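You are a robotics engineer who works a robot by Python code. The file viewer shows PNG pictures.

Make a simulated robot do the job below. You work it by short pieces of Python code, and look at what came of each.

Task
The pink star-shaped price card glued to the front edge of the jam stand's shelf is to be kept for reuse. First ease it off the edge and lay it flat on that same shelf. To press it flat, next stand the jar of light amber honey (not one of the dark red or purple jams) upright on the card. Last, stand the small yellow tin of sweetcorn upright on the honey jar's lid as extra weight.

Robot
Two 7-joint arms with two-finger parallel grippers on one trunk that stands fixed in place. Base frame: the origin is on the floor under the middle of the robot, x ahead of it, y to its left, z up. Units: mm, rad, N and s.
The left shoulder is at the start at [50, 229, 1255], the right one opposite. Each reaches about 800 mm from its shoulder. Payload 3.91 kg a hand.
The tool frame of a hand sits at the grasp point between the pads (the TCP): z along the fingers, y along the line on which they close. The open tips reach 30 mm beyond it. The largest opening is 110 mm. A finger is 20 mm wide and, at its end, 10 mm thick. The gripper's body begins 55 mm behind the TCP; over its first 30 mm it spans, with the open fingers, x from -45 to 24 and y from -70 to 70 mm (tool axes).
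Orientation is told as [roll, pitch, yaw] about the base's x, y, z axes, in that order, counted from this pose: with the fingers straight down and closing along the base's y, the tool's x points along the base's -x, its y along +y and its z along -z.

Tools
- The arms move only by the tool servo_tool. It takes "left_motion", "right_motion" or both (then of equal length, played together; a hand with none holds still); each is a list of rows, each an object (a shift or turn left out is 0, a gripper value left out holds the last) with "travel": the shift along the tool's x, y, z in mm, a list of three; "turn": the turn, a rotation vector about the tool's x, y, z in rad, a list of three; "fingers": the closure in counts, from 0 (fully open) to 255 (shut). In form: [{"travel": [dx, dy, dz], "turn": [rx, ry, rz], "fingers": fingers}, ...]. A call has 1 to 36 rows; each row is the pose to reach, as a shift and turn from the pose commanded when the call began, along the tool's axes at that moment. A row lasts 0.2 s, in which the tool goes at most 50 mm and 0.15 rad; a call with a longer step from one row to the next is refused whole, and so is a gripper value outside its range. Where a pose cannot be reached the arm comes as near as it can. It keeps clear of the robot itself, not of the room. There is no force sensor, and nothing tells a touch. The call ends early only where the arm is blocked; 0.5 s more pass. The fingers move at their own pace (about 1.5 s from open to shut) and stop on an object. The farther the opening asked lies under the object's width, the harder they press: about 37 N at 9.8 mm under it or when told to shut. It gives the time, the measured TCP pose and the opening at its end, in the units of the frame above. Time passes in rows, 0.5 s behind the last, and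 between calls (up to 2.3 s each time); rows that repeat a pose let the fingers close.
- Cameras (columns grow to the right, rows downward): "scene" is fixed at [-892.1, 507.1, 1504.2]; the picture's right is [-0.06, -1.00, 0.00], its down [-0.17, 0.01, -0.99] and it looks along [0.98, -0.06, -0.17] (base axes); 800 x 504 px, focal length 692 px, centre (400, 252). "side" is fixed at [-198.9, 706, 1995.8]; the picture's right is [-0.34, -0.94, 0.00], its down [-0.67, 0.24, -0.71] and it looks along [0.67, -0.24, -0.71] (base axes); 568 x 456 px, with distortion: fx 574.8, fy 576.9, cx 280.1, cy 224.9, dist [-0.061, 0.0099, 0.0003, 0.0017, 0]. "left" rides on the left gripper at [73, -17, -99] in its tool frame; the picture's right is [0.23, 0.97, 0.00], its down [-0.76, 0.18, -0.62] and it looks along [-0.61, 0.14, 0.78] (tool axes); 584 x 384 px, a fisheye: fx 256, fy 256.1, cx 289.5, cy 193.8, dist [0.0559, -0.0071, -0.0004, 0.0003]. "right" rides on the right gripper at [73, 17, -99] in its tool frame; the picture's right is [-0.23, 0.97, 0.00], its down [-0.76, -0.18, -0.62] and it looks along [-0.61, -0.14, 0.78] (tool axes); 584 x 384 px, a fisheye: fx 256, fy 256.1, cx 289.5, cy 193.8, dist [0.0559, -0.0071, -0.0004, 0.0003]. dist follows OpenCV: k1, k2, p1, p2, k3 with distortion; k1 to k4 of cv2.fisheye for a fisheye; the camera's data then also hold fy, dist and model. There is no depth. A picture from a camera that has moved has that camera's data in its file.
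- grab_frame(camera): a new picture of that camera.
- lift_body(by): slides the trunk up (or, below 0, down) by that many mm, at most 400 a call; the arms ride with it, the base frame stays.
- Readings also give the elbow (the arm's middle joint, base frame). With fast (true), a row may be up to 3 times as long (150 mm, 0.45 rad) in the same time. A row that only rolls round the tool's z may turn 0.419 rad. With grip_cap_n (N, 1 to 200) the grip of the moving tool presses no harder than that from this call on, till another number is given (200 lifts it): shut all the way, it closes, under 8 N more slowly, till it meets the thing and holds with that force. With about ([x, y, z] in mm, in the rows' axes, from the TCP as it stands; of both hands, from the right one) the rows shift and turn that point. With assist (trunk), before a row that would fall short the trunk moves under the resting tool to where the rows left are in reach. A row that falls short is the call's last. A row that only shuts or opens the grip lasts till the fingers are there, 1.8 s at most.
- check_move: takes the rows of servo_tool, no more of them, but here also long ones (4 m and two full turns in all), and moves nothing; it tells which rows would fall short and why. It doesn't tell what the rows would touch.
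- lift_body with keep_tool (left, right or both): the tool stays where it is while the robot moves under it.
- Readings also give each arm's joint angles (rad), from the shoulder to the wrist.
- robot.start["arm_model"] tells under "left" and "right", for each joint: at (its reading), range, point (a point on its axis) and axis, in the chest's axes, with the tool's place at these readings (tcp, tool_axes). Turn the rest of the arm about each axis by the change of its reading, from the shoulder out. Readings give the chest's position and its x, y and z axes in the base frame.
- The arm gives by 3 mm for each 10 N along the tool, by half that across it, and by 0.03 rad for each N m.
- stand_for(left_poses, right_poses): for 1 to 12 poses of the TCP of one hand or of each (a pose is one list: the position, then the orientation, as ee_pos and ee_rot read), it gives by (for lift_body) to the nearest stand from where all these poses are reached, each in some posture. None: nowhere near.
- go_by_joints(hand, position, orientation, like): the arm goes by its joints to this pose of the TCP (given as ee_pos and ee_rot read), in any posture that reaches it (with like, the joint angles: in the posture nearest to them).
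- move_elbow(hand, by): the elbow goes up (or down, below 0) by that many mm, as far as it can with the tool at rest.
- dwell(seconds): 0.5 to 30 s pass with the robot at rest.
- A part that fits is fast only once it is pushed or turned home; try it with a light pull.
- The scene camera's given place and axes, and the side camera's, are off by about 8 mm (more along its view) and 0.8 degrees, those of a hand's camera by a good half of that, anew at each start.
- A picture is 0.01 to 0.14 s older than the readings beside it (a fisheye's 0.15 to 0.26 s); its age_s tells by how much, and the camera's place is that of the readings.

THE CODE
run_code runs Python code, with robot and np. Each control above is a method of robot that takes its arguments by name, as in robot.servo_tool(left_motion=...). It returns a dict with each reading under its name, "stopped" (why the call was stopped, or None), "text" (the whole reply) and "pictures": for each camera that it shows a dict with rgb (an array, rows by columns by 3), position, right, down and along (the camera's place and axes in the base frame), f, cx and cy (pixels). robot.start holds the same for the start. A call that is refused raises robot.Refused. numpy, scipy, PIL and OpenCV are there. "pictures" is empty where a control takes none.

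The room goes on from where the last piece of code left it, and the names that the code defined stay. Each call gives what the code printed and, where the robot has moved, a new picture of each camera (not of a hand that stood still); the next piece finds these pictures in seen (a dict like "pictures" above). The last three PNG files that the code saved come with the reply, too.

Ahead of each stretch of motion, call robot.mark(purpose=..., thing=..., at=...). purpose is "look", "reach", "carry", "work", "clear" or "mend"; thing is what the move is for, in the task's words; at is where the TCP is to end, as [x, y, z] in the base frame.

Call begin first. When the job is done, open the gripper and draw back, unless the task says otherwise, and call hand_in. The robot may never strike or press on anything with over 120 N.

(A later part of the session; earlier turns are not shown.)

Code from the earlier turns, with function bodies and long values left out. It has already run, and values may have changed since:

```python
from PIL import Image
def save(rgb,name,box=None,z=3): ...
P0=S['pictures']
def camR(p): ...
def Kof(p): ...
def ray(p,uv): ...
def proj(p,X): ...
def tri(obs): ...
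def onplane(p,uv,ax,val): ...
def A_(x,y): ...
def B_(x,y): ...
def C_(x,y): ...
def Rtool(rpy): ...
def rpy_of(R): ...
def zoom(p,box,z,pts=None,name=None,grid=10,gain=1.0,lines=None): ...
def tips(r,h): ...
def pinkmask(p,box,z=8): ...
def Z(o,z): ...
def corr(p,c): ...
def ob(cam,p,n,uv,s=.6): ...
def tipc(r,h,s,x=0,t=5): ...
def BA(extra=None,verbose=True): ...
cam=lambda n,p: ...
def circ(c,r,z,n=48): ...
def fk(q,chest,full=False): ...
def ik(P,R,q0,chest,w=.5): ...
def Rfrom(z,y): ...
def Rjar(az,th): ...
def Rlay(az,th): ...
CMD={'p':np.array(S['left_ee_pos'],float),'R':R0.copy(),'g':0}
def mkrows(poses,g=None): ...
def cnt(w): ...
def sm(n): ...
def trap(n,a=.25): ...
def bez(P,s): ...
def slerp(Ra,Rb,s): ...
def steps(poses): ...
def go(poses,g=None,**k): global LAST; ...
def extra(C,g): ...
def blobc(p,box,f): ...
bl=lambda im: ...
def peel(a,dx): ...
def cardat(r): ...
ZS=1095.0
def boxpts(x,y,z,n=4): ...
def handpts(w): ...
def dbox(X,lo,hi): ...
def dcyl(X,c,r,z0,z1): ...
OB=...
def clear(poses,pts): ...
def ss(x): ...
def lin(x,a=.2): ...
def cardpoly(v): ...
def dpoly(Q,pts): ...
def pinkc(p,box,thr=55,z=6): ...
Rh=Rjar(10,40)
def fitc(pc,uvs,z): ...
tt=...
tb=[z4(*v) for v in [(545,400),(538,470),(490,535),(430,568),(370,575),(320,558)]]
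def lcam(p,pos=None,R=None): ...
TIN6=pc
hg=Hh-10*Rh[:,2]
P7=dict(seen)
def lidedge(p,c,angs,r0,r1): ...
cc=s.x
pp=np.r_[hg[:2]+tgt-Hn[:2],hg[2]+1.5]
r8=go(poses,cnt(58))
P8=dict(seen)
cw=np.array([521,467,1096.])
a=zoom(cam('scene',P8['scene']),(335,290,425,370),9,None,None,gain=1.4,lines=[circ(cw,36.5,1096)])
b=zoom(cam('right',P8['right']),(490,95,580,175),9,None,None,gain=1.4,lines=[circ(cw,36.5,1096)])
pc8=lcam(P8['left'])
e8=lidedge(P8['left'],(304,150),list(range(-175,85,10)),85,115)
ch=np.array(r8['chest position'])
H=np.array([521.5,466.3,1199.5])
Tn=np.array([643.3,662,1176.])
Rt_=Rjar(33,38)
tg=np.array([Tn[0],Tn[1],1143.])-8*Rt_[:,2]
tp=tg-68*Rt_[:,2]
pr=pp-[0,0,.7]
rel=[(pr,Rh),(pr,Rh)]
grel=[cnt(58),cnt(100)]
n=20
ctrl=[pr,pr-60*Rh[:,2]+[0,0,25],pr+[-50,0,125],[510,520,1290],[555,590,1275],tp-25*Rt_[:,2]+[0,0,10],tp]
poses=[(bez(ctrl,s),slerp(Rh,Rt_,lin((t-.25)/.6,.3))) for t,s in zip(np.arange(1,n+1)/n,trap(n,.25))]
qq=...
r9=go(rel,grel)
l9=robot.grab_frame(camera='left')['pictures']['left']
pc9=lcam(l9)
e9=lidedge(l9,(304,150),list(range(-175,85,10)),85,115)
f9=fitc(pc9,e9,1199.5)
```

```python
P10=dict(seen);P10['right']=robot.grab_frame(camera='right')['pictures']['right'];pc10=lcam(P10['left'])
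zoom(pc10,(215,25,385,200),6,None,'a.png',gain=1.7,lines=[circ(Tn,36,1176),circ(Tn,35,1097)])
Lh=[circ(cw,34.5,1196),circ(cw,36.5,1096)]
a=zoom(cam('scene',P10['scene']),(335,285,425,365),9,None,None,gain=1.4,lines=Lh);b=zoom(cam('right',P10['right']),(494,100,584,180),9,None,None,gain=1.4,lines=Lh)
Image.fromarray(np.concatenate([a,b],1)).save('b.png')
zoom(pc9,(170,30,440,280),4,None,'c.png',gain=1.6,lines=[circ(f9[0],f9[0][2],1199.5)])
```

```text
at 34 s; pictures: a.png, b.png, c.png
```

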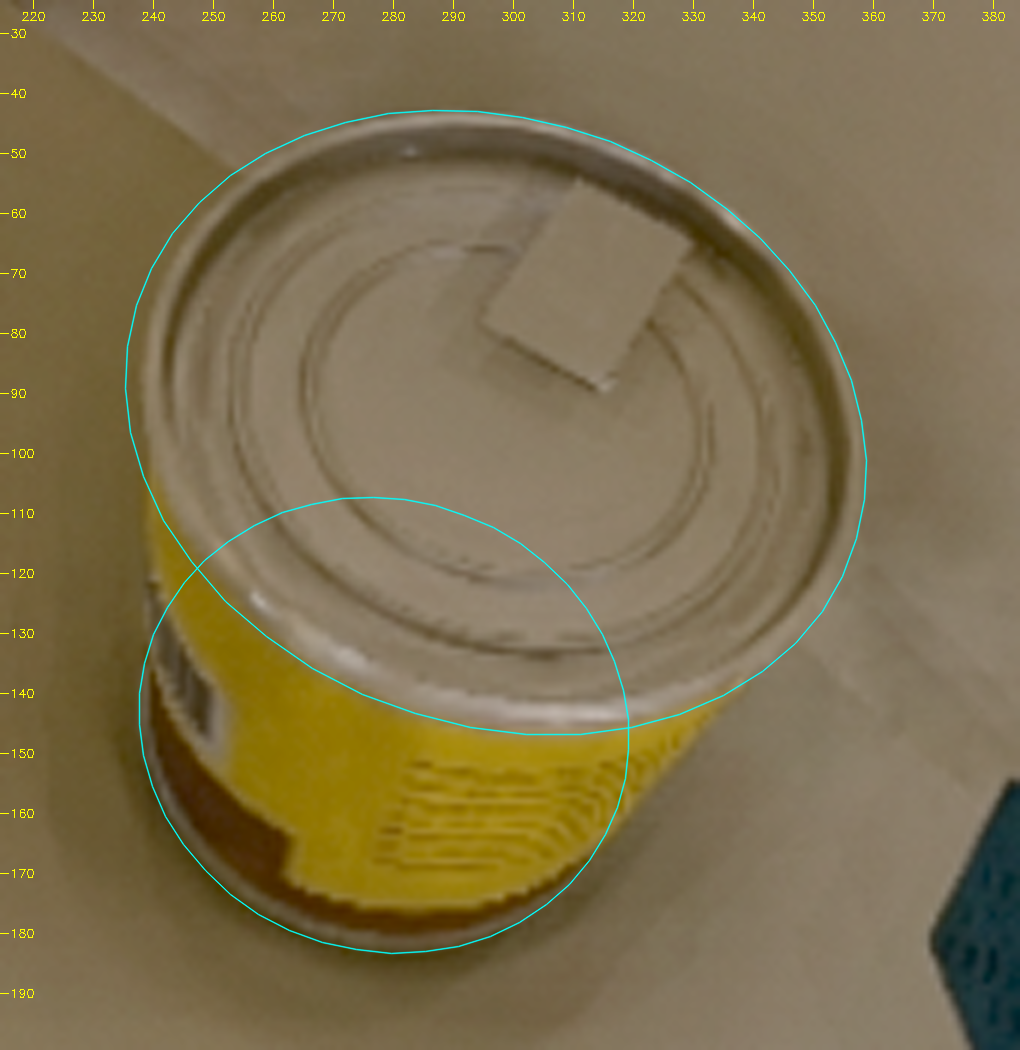

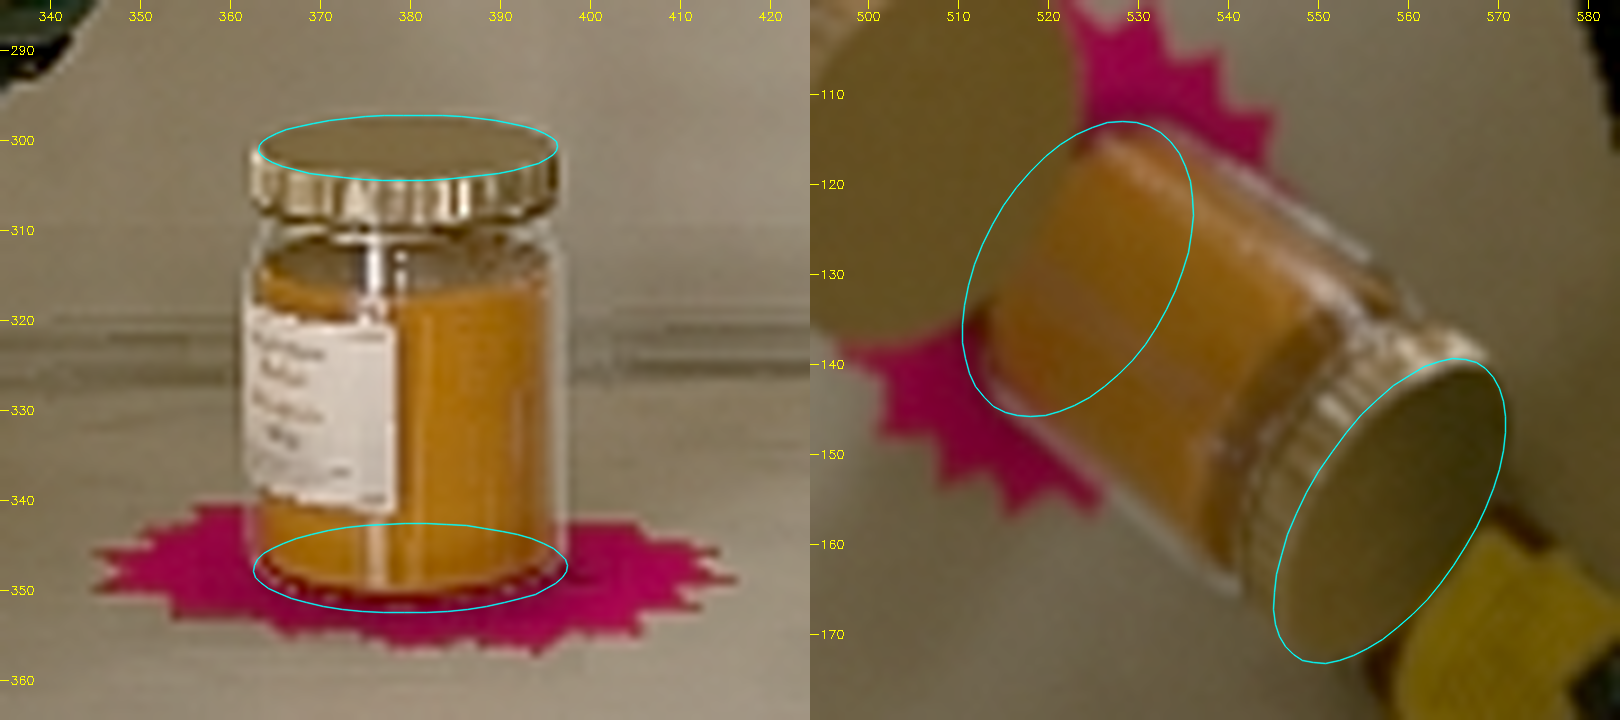

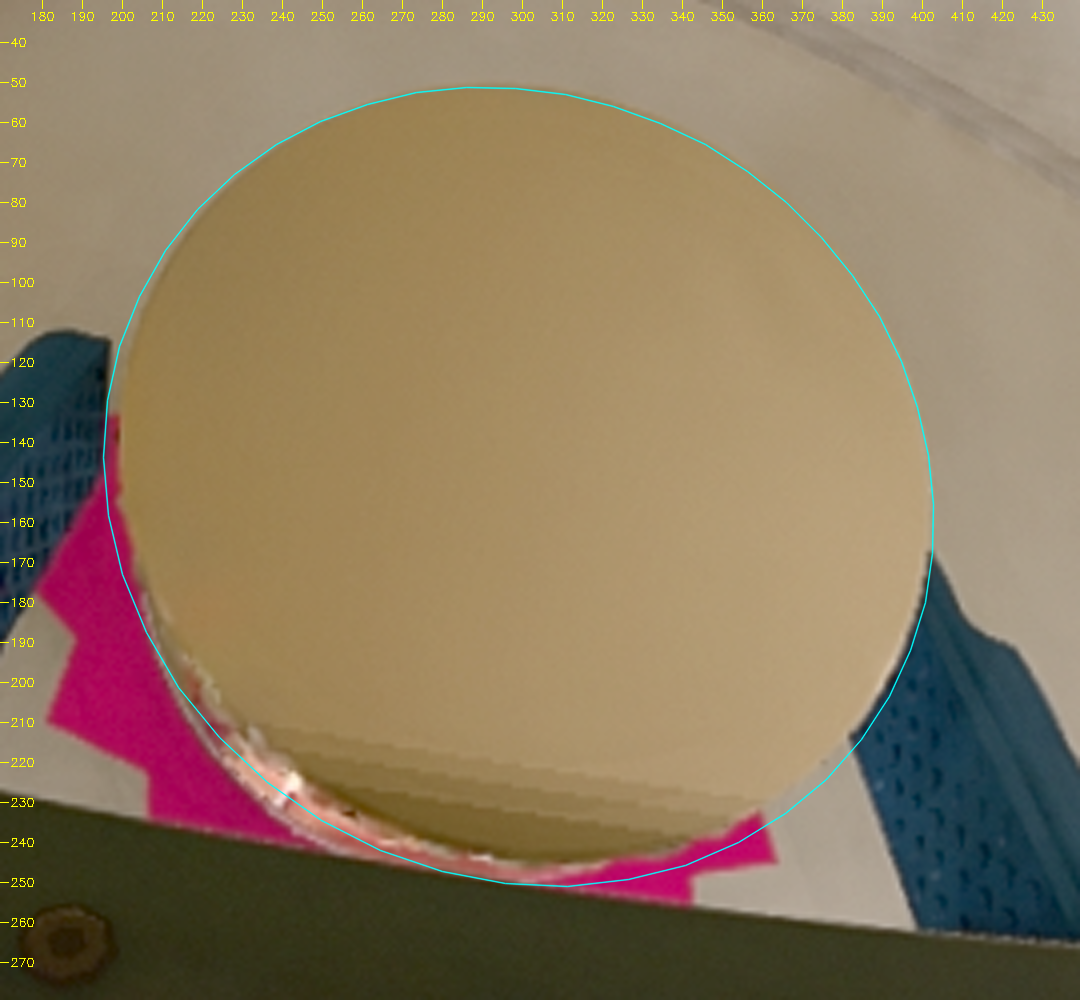

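```python
Tn=np.array([643.8,661.6,1176.]);tg=np.array([Tn[0],Tn[1],1143.])-8*Rt_[:,2]
p0=CMD['p'].copy()
poses=[(p0+(tg-p0)*s,Rt_) for s in sm(7)]+[(tg,Rt_)]
g=[cnt(100),cnt(100),cnt(100),cnt(96),cnt(92),cnt(88),cnt(88),cnt(54)]
robot.mark(purpose='reach',thing='small yellow tin of sweetcorn',at=[float(v) for v in tg])
r11=go(poses,g)
```

```text
time_s: 36.5
left_ee_pos: [638.5, 656.3, 1147.5]
left_ee_rot: [-0.004, 0.907, -2.571]
left_width: 66.3
left_joint angles: [-1.089, 2.295, 0.375, 0.796, -1.145, 0.415, 0.496]
left_elbow: [244.2, 453.7, 1338.8]
right_ee_pos: [351.6, 26.8, 1366.8]
right_ee_rot: [0.0, 0.0, 0.0]
right_width: 109.9
right_joint angles: [2.248, 0.127, -1.422, 1.375, 2.217, -1.885, 1.408]
right_elbow: [291.1, -246.2, 1452.3]
left joints allow a turn about the tool's z of: [3.491, -3.142]
trunk travel left (down, up): [-475.0, 28.0]
chest position: [0.7, -0.0, 1253.4]
chest axes: [[1.0, 0.0, -0.0001], [0.0, 1.0, 0.0], [0.0001, 0.0, 1.0]]
err [-0.01 -1.87 -0.43] [ 1.76  1.82 -2.21]
at 37 s; pictures: scene, left, side
```

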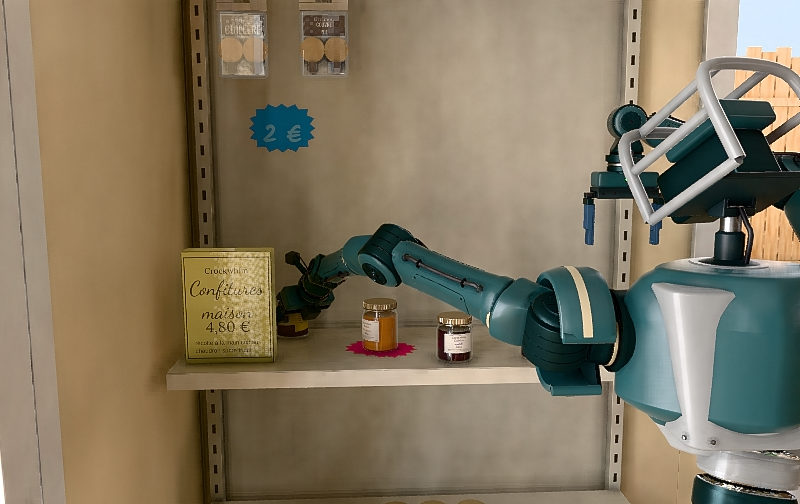

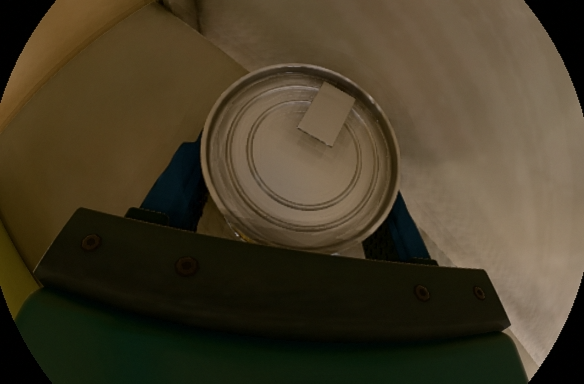

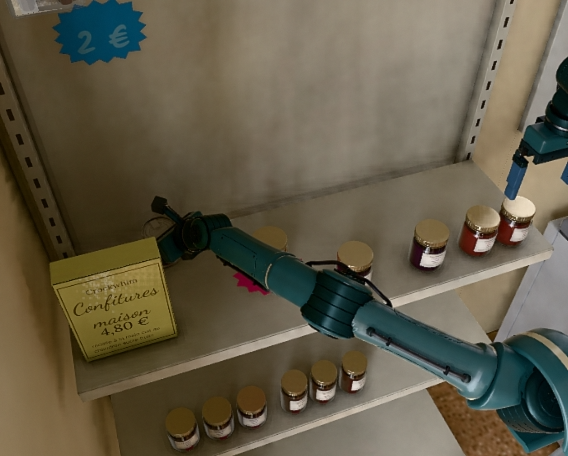

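```python
P11=dict(seen);pc11=lcam(P11['left'])
e11=[(200.7,160),(206,124),(228,88),(262,68),(296,63.5),(335,71),(370,97),(393,135),(399.5,170),(392,205),(368,235),(335,250),(260,243),(228,220),(208,190)]
for z in (1175,1177,1179): print(z,fitc(pc11,e11,z))
ft=fitc(pc11,e11,1177)[0]
zoom(pc11,(170,40,430,280),4,None,'a.png',gain=1.7,lines=[circ(ft,ft[2],1177)])
z4_=Z((170,30),4)
e9m=[z4_(*v) for v in [(118,450),(135,330),(215,190),(340,110),(490,84),(640,115),(790,220),(895,380),(931,530),(900,670),(820,770),(700,840),(560,862),(400,835),(260,750),(160,620)]]
for z in (1197,1198.5): print('honey lid',z,fitc(pc9,e9m,z))
Hl=fitc(pc9,e9m,1198)[0]
tq=np.r_[tg[:2]+Hl[:2]-ft[:2],tg[2]+102];print(tq)
ctrl=[tg,tg+[-5,-5,70],tg+[-15,-25,150],tq+[45,70,50],tq+[0,0,45],tq+[0,0,20],tq+[0,0,6],tq]
poses=[(bez(ctrl,s),Rt_) for s in trap(22,.3)]
tinT=(np.r_[circ(ft,35.5,1097,24),circ(ft,20,1097,12),circ(ft,35.5,1177,16)]-tg)@Rt_
OB.pop('tin');H=np.array([Hl[0],Hl[1],1198.]);OB['honey']=lambda X:np.minimum(dcyl(X,H,37.5,ZS,1183),dcyl(X,H,34.7,ZS,1198))
print(steps(poses));clear(poses,handpts(67));print('tin');clear(poses,tinT)
print(np.round([p for p,R in poses]).astype(int).T)
print(robot.check_move(left_motion=mkrows(poses))['text'])
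qq=np.array(r11['left_joint angles']);ch=np.array(r11['chest position'])
for p,R in poses[1::3]:
    qq,e=ik(p,R,qq,ch);print(qq,round(e,1),fk(qq,ch,True)[2][3])
```

```text
1175 (array([644.02, 660.87,  35.74]), np.float64(0.7427124920343289))
1177 (array([643.01, 660.7 ,  34.82]), np.float64(0.7235896524078456))
1179 (array([641.99, 660.53,  33.9 ]), np.float64(0.7044668126446467))
honey lid 1197 (array([521.91, 468.02,  34.41]), np.float64(1.1053903914266172))
honey lid 1198.5 (array([521.16, 468.18,  33.7 ]), np.float64(1.082824998508329))
[ 516.91  465.59 1249.93]
(np.float64(30.7), 0.0, 22)
shelf [ 27  32  42  59  82 107 129 145 156 162 163 162 158 153 147 141 136 132 130 129 129 129]
jam1 73
sign [ 35  35  35  37  40  46  55  66  79  97 116 130 141 150 155 158 159 160 160 160 160 160]
wall 49
honey [48 50 56 56 60 68 73 72 78 83 73 63 56 50 44 38 33 29 27 26 26 26]
tin
shelf [  3   7  17  35  58  82 104 120 131 137 139 138 134 128 122 116 111 108 105 104 104 104]
jam1 95
sign 104
wall 58
honey [155 154 153 149 142 127 107  85  61  43  36  35  31  25  19  13   8   5   2   1   1   1]
[[ 638  638  637  635  631  624  612  599  583  568  554  542  532  525  520  518  517  517  517  517  517  517]
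 [ 658  658  657  654  647  635  617  595  571  546  524  504  489  478  471  467  466  466  466  466  466  466]
 [1149 1153 1163 1181 1204 1228 1250 1266 1277 1283 1285 1283 1280 1274 1268 1262 1257 1253 1251 1250 1250 1250]]
every row is in reach
[-1.08  2.29  0.38  0.79 -1.14  0.43  0.49] 0.0 [ 244.87  456.7  1336.81]
[-0.92  2.3   0.33  0.87 -1.18  0.51  0.51] 0.0 [ 229.33  456.43 1366.87]
[-0.55  2.36  0.12  1.2  -1.33  0.58  0.76] 0.0 [ 183.61  446.79 1430.63]
[-0.29  2.47 -0.03  1.58 -1.5   0.6   1.1 ] 0.0 [ 138.46  423.42 1479.24]
[-0.19  2.53 -0.07  1.8  -1.64  0.61  1.35] 0.0 [ 118.36  408.24 1497.95]
[-0.19  2.53 -0.07  1.87 -1.75  0.61  1.48] 0.0 [ 118.88  407.19 1498.57]
[-0.2   2.53 -0.07  1.88 -1.78  0.61  1.51] 0.0 [ 121.2   408.31 1497.09]
at 37 s; pictures: scene, side, a.png
```

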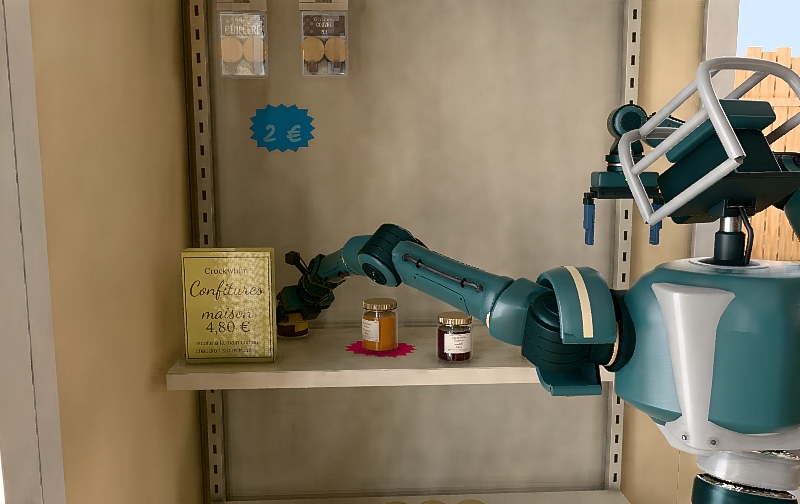

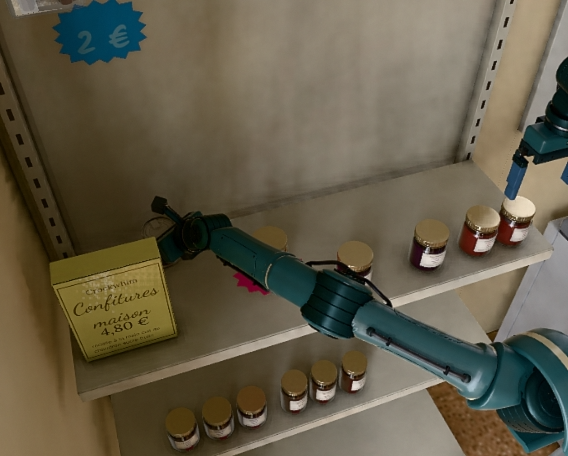

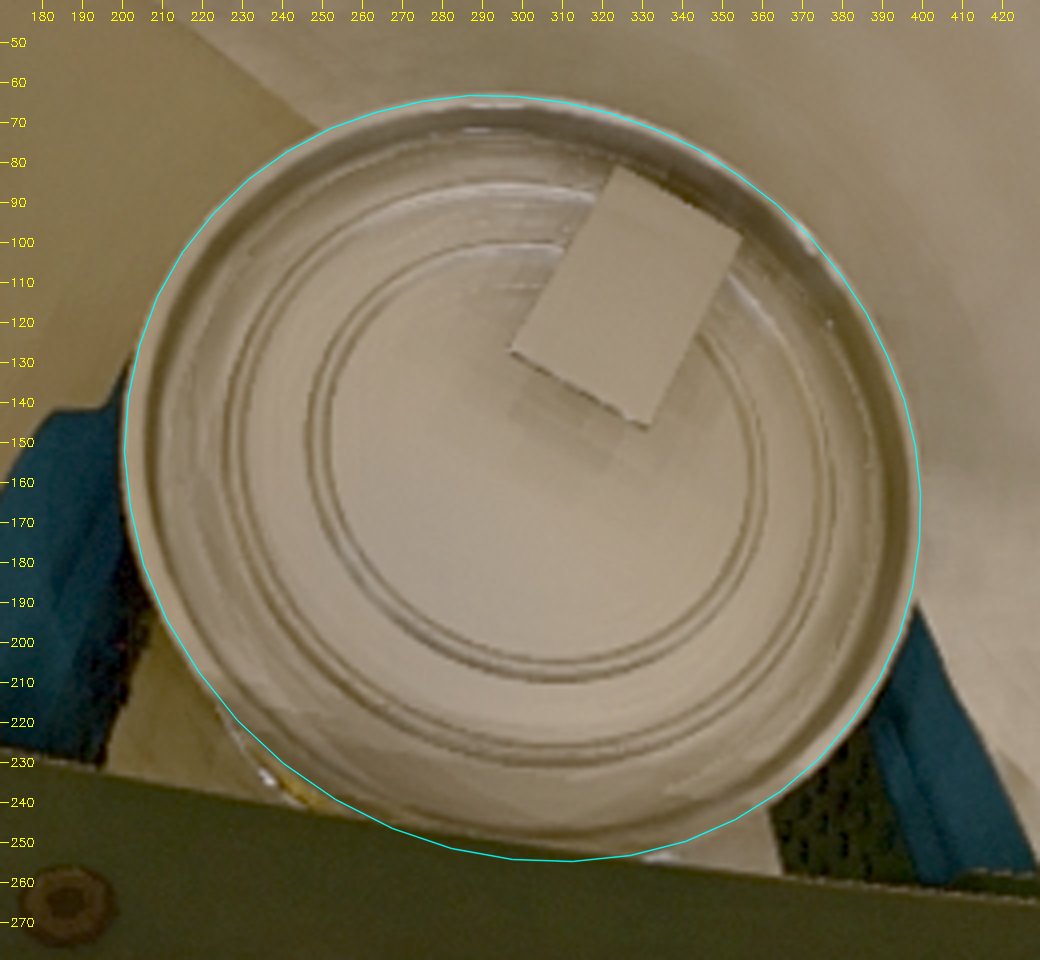

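```python
robot.mark(purpose='carry',thing='small yellow tin of sweetcorn',at=[float(v) for v in tq])
r12=go(poses[:-1]+[(tq,Rt_)],cnt(54))
```

```text
time_s: 41.0
left_ee_pos: [518.0, 463.7, 1249.2]
left_ee_rot: [-0.004, 0.907, -2.573]
left_width: 66.2
left_joint angles: [-0.215, 2.311, 0.099, 1.887, -1.881, 0.833, 1.436]
left_elbow: [116.3, 457.4, 1456.3]
right_ee_pos: [351.8, 27.0, 1366.7]
right_ee_rot: [0.0, 0.0, 0.0]
right_width: 109.9
right_joint angles: [2.248, 0.129, -1.422, 1.379, 2.217, -1.883, 1.408]
right_elbow: [292.0, -249.7, 1450.7]
left joints allow a turn about the tool's z of: [4.538, -1.745]
trunk travel left (down, up): [-475.0, 28.0]
chest position: [0.8, 0.2, 1254.1]
chest axes: [[1.0, 0.0, -0.0002], [0.0, 1.0, -0.0002], [0.0002, 0.0002, 1.0]]
err [ 1.09 -1.89 -0.73] [ 1.76  1.81 -4.21]
at 41 s; pictures: scene, left, side
```

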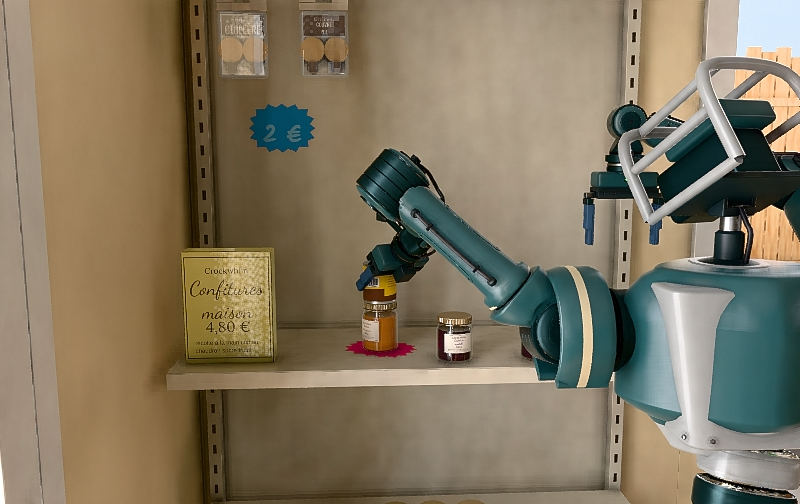

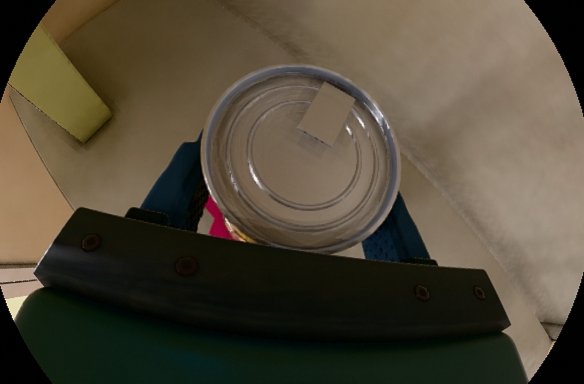

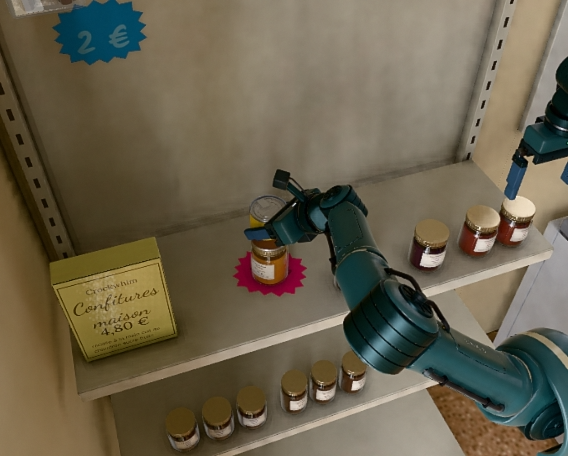

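```python
P12=dict(seen);P12['right']=robot.grab_frame(camera='right')['pictures']['right']
a=zoom(cam('scene',P10['scene']),(352,275,408,325),14,None,None,gain=1.4);b=zoom(cam('scene',P12['scene']),(352,275,408,325),14,None,None,gain=1.4)
Image.fromarray(np.concatenate([a,b],1)).save('a.png')
a=zoom(cam('side',P12['side']),(235,185,305,295),9,None,None,gain=1.4);b=zoom(cam('right',P12['right']),(504,100,584,210),9,None,None,gain=1.6,lines=Lh)
Image.fromarray(np.concatenate([a,b],1)).save('b.png')
print(np.c_[np.arange(296,312),P10['scene']['rgb'][296:312,376:384].mean(1),P12['scene']['rgb'][296:312,376:384].mean(1)].round())
```

```text
[[296. 114.  99.  74.  79.  38.   8.]
 [297. 114.  98.  71.  78.  38.   7.]
 [298.  88.  69.  38.  78.  38.   8.]
 [299.  93.  73.  40.  77.  38.   9.]
 [300.  94.  74.  39.  65.  31.   7.]
 [301.  94.  74.  38.  96.  71.  54.]
 [302.  94.  73.  39. 174. 158. 145.]
 [303.  91.  70.  36. 181. 168. 153.]
 [304.  97.  75.  42.  60.  45.  24.]
 [305. 145. 123.  91. 163. 143. 116.]
 [306. 121.  97.  66. 130. 107.  76.]
 [307. 126. 101.  70. 131. 106.  74.]
 [308. 132. 107.  78. 134. 109.  79.]
 [309. 135. 112.  85. 136. 113.  85.]
 [310.  69.  48.  24.  66.  44.  20.]
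 [311. 136. 114.  88. 141. 118.  92.]]
at 41 s; pictures: a.png, b.png
```

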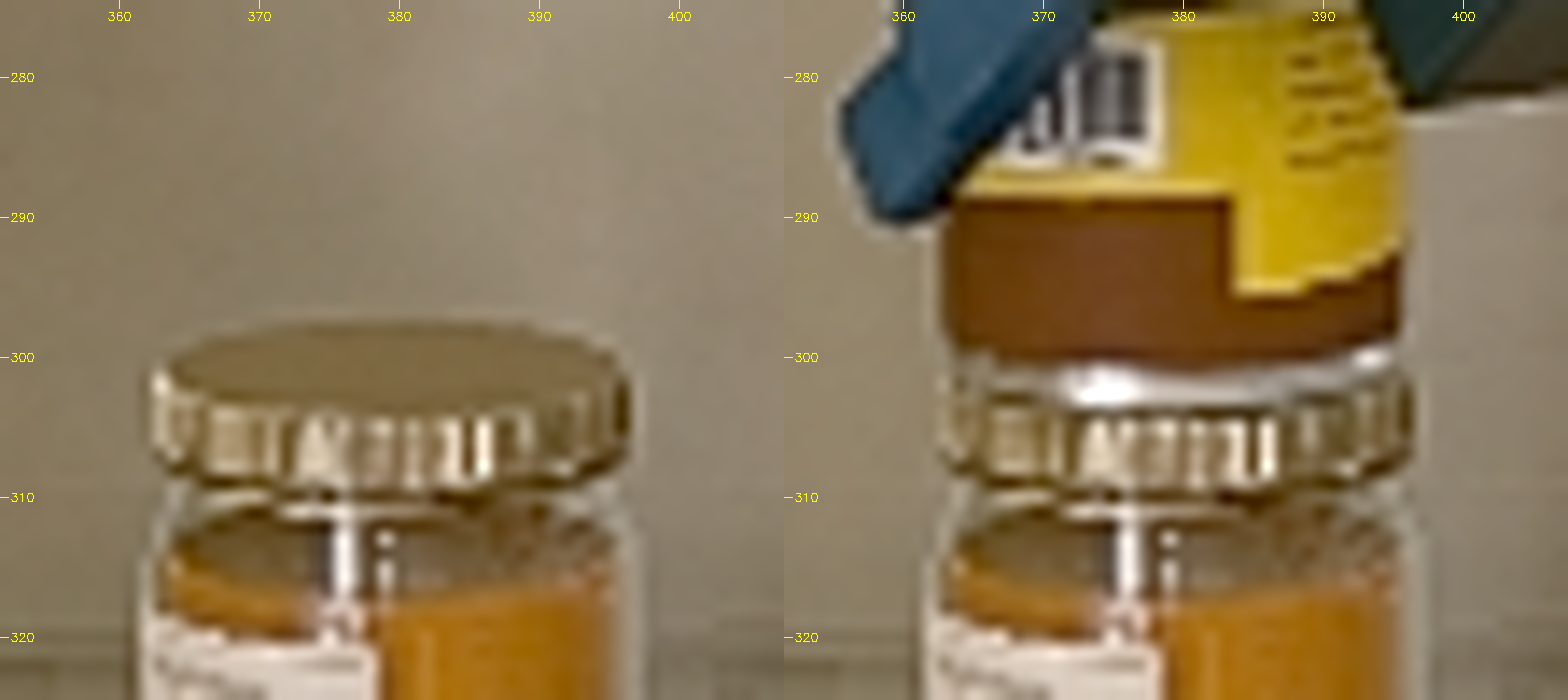

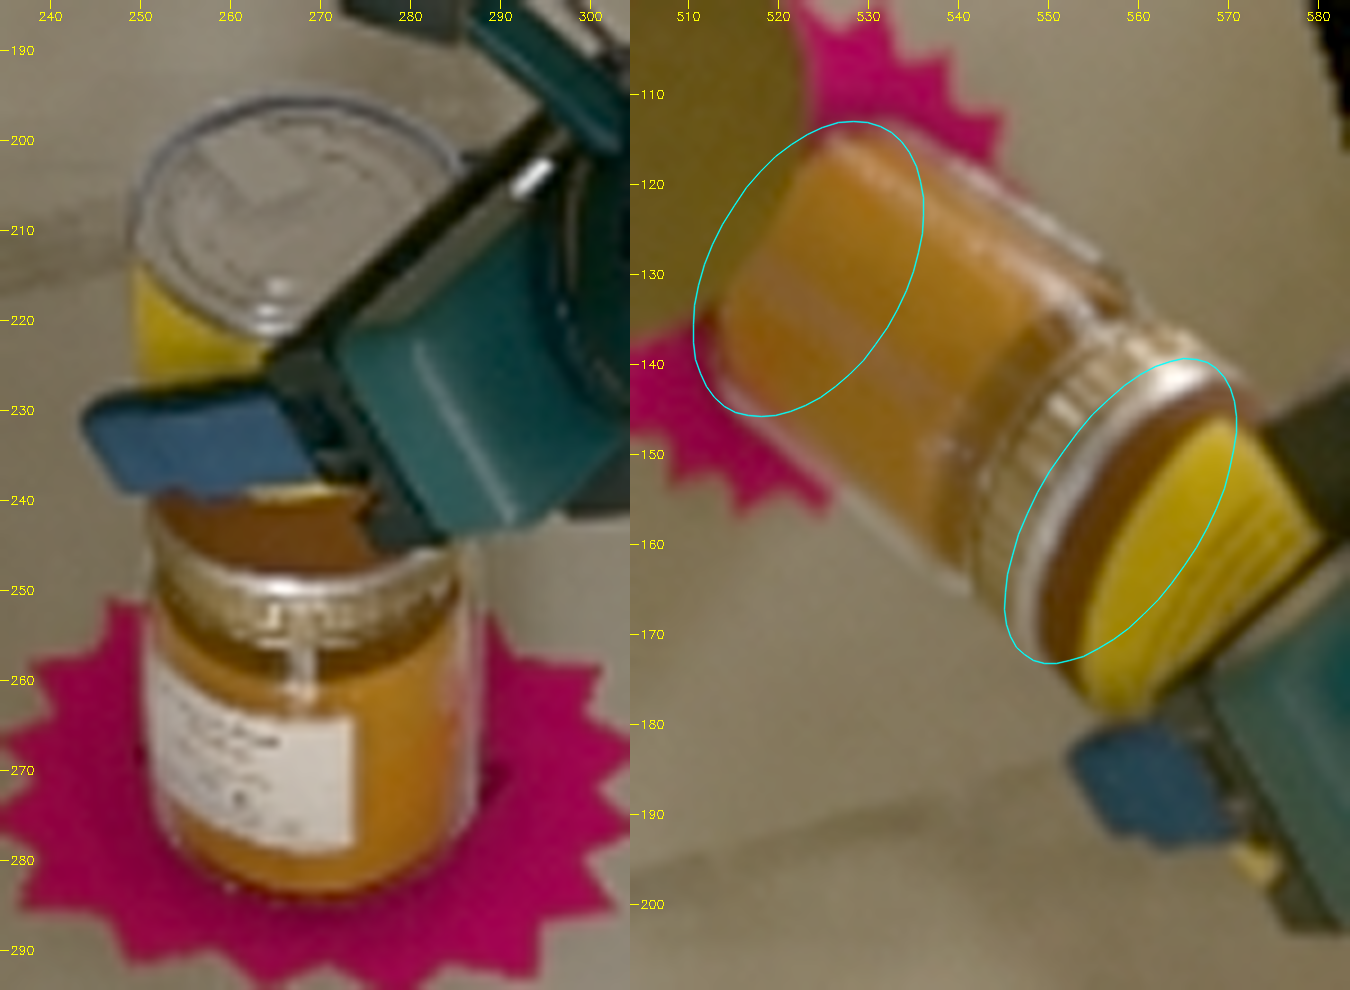

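```python
td=tq-[0,0,1.7];te=td-150*Rt_[:,2]
back=[(td+(te-td)*s,Rt_) for s in trap(10,.45)]
OB['tin']=lambda X:dcyl(X,H,35.5,1198,1278)
clear(back,handpts(104))
txt=robot.check_move(left_motion=mkrows([(td,Rt_)]+back))['text'];print(txt)
if 'every row' in txt:
    robot.mark(purpose='carry',thing='small yellow tin of sweetcorn',at=[float(v) for v in td])
    r13=go([(td,Rt_)],cnt(54))
    robot.mark(purpose='clear',thing='small yellow tin of sweetcorn',at=[float(v) for v in te])
    r14=go([(td,Rt_)]+back,[0]*11)
```

```text
shelf 128
jam1 72
sign 143
wall 161
honey [ 31  34  43  58  78 101 121 135 142 143]
tin [10 16 16 18 27 46 66 81 87 88]
every row is in reach
time_s: 41.4
left_ee_pos: [518.1, 464.9, 1248.5]
left_ee_rot: [-0.002, 0.907, -2.571]
left_width: 66.2
left_joint angles: [-0.218, 2.309, 0.098, 1.887, -1.888, 0.831, 1.44]
left_elbow: [115.7, 457.5, 1455.6]
right_ee_pos: [351.7, 27.0, 1366.7]
right_ee_rot: [0.0, 0.0, 0.0]
right_width: 109.9
right_joint angles: [2.248, 0.129, -1.422, 1.379, 2.217, -1.883, 1.408]
right_elbow: [292.0, -249.7, 1450.7]
left joints allow a turn about the tool's z of: [4.538, -1.745]
trunk travel left (down, up): [-475.0, 28.0]
chest position: [0.8, 0.2, 1254.1]
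chest axes: [[1.0, 0.0, -0.0002], [0.0, 1.0, -0.0002], [0.0002, 0.0002, 1.0]]
err [ 1.19 -0.69  0.27] [ 0.73  1.15 -3.79]
time_s: 44.5
left_ee_pos: [417.9, 400.2, 1340.1]
left_ee_rot: [-0.005, 0.909, -2.57]
left_width: 109.9
left_joint angles: [0.215, 2.325, 0.161, 2.138, -1.613, 1.138, 1.323]
left_elbow: [21.8, 453.7, 1466.6]
right_ee_pos: [351.5, 27.0, 1366.7]
right_ee_rot: [0.0, 0.0, 0.0]
right_width: 109.9
right_joint angles: [2.248, 0.127, -1.422, 1.375, 2.217, -1.885, 1.408]
right_elbow: [291.1, -252.1, 1452.1]
left joints allow a turn about the tool's z of: [4.189, -1.571]
trunk travel left (down, up): [-475.0, 28.0]
chest position: [0.6, 0.1, 1253.4]
chest axes: [[1.0, 0.0, 0.0], [0.0, 1.0, -0.0001], [0.0, 0.0001, 1.0]]
err [ 0.12 -1.01 -0.47] [ 3.36  0.47 -0.42]
at 45 s; pictures: scene, left, side
```

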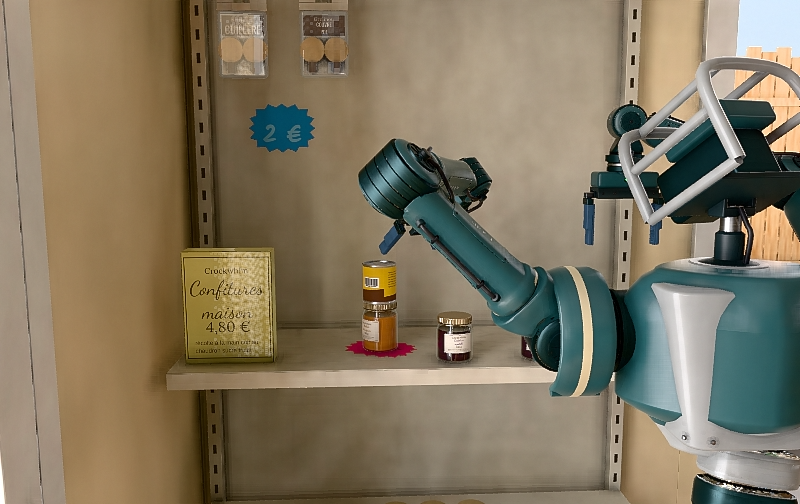

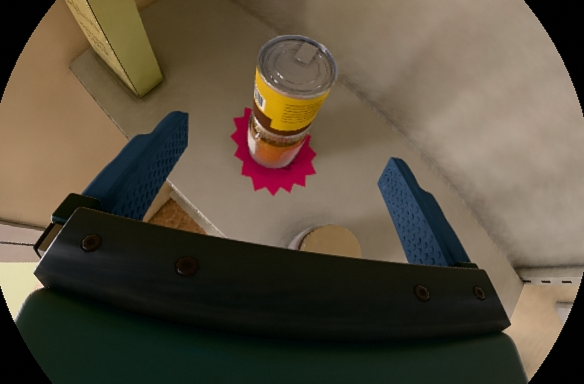

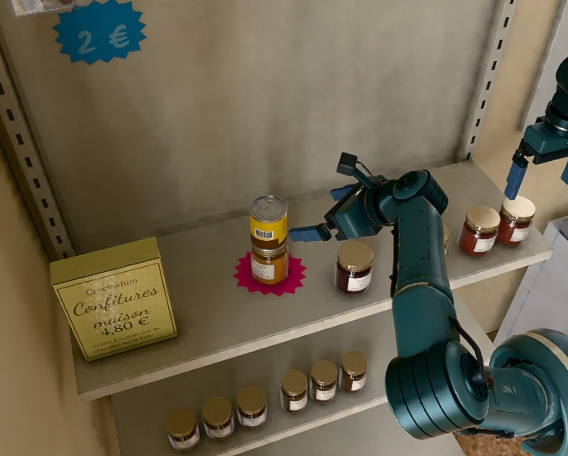

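```python
PE=dict(seen);PE['right']=robot.grab_frame(camera='right')['pictures']['right']
zoom(PE['scene'],(165,235,545,400),4,None,'a.png',gain=1.3,grid=0)
a=np.concatenate([P0['side']['rgb'],PE['side']['rgb']],1);b=np.concatenate([P0['right']['rgb'][:260,:568],PE['right']['rgb'][:260,:568]],1)
Image.fromarray(np.r_[a,b]).save('b.png')
zoom(PE['left'],(200,20,380,210),5,None,'c.png',gain=1.2,grid=0)
```

```text
at 45 s; pictures: a.png, b.png, c.png
```

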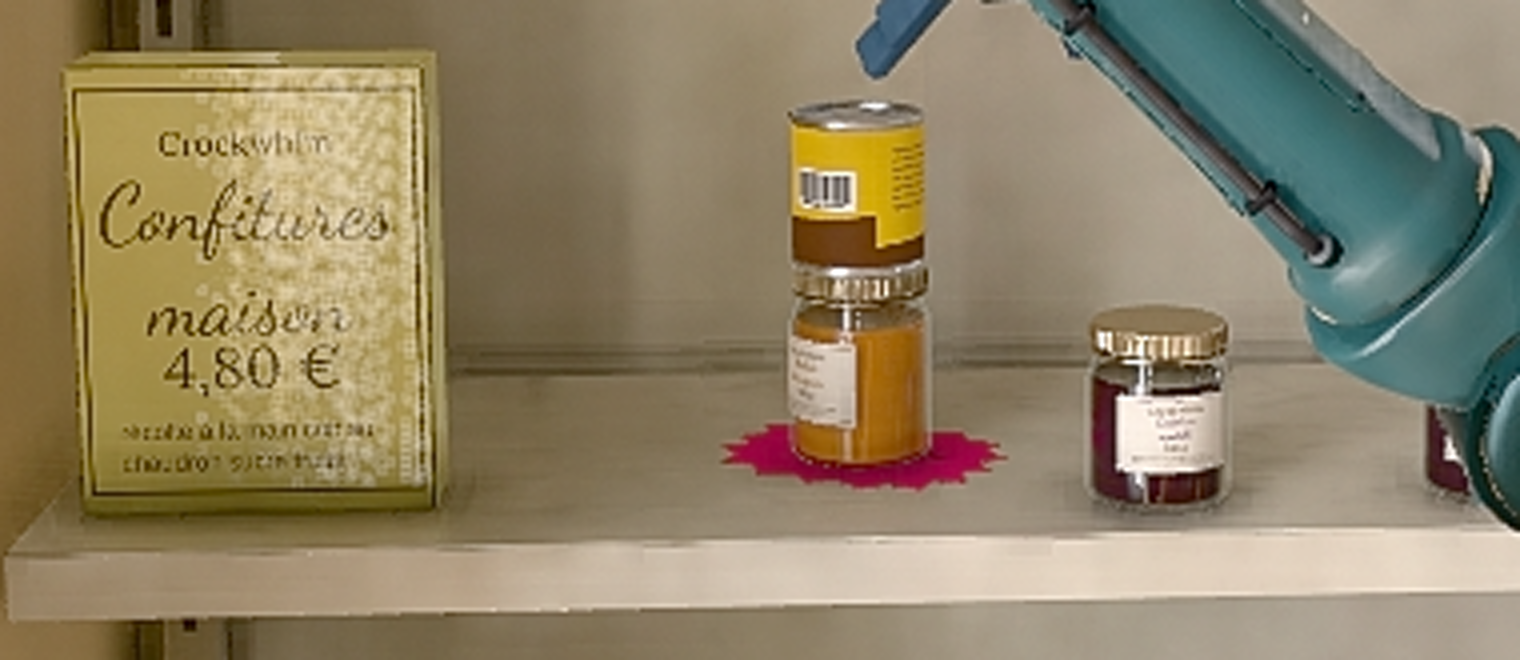

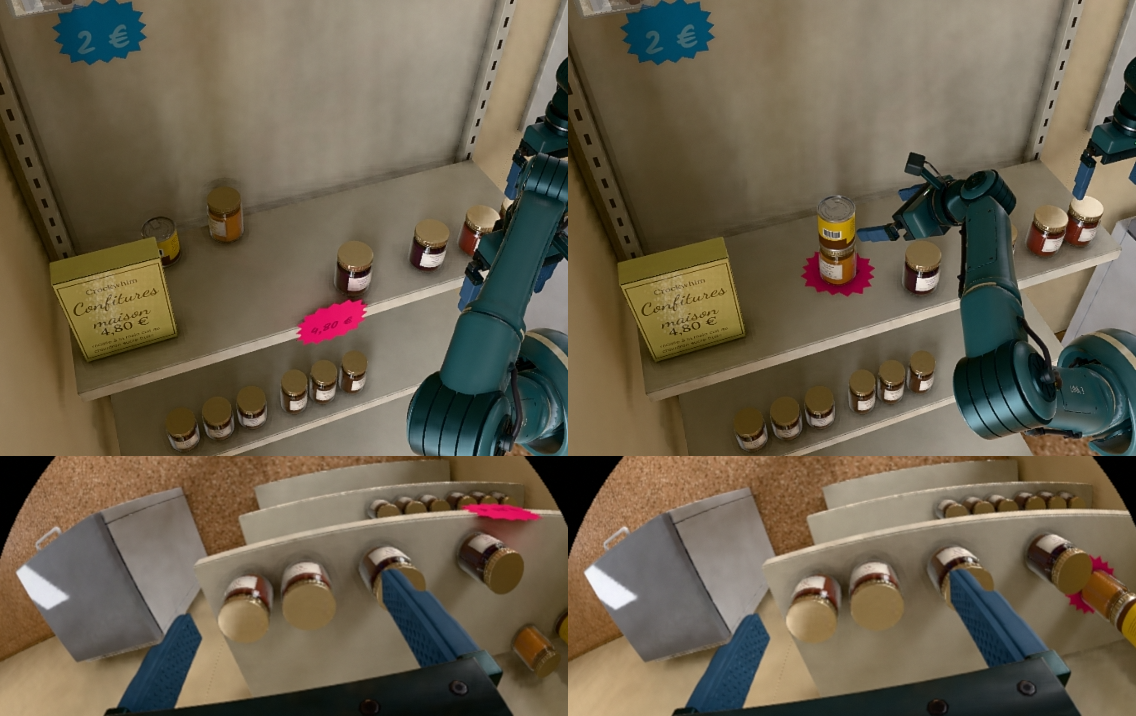

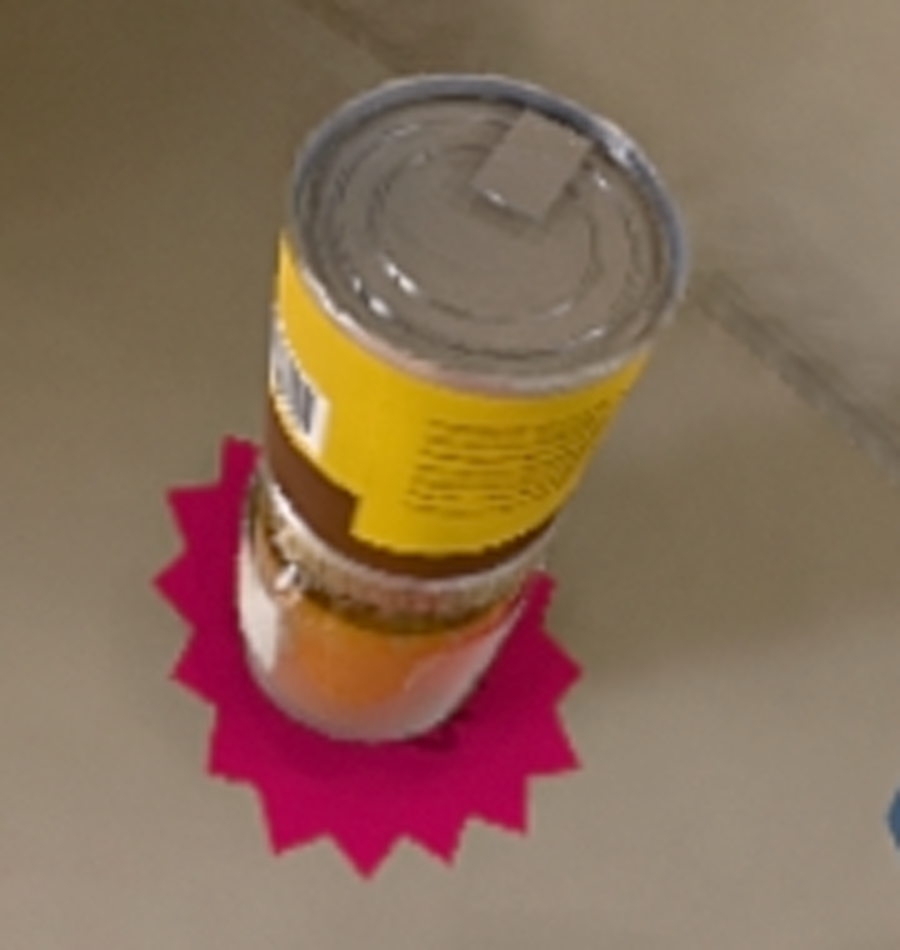

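Request:
hand_in()

```text
Handed in.
```

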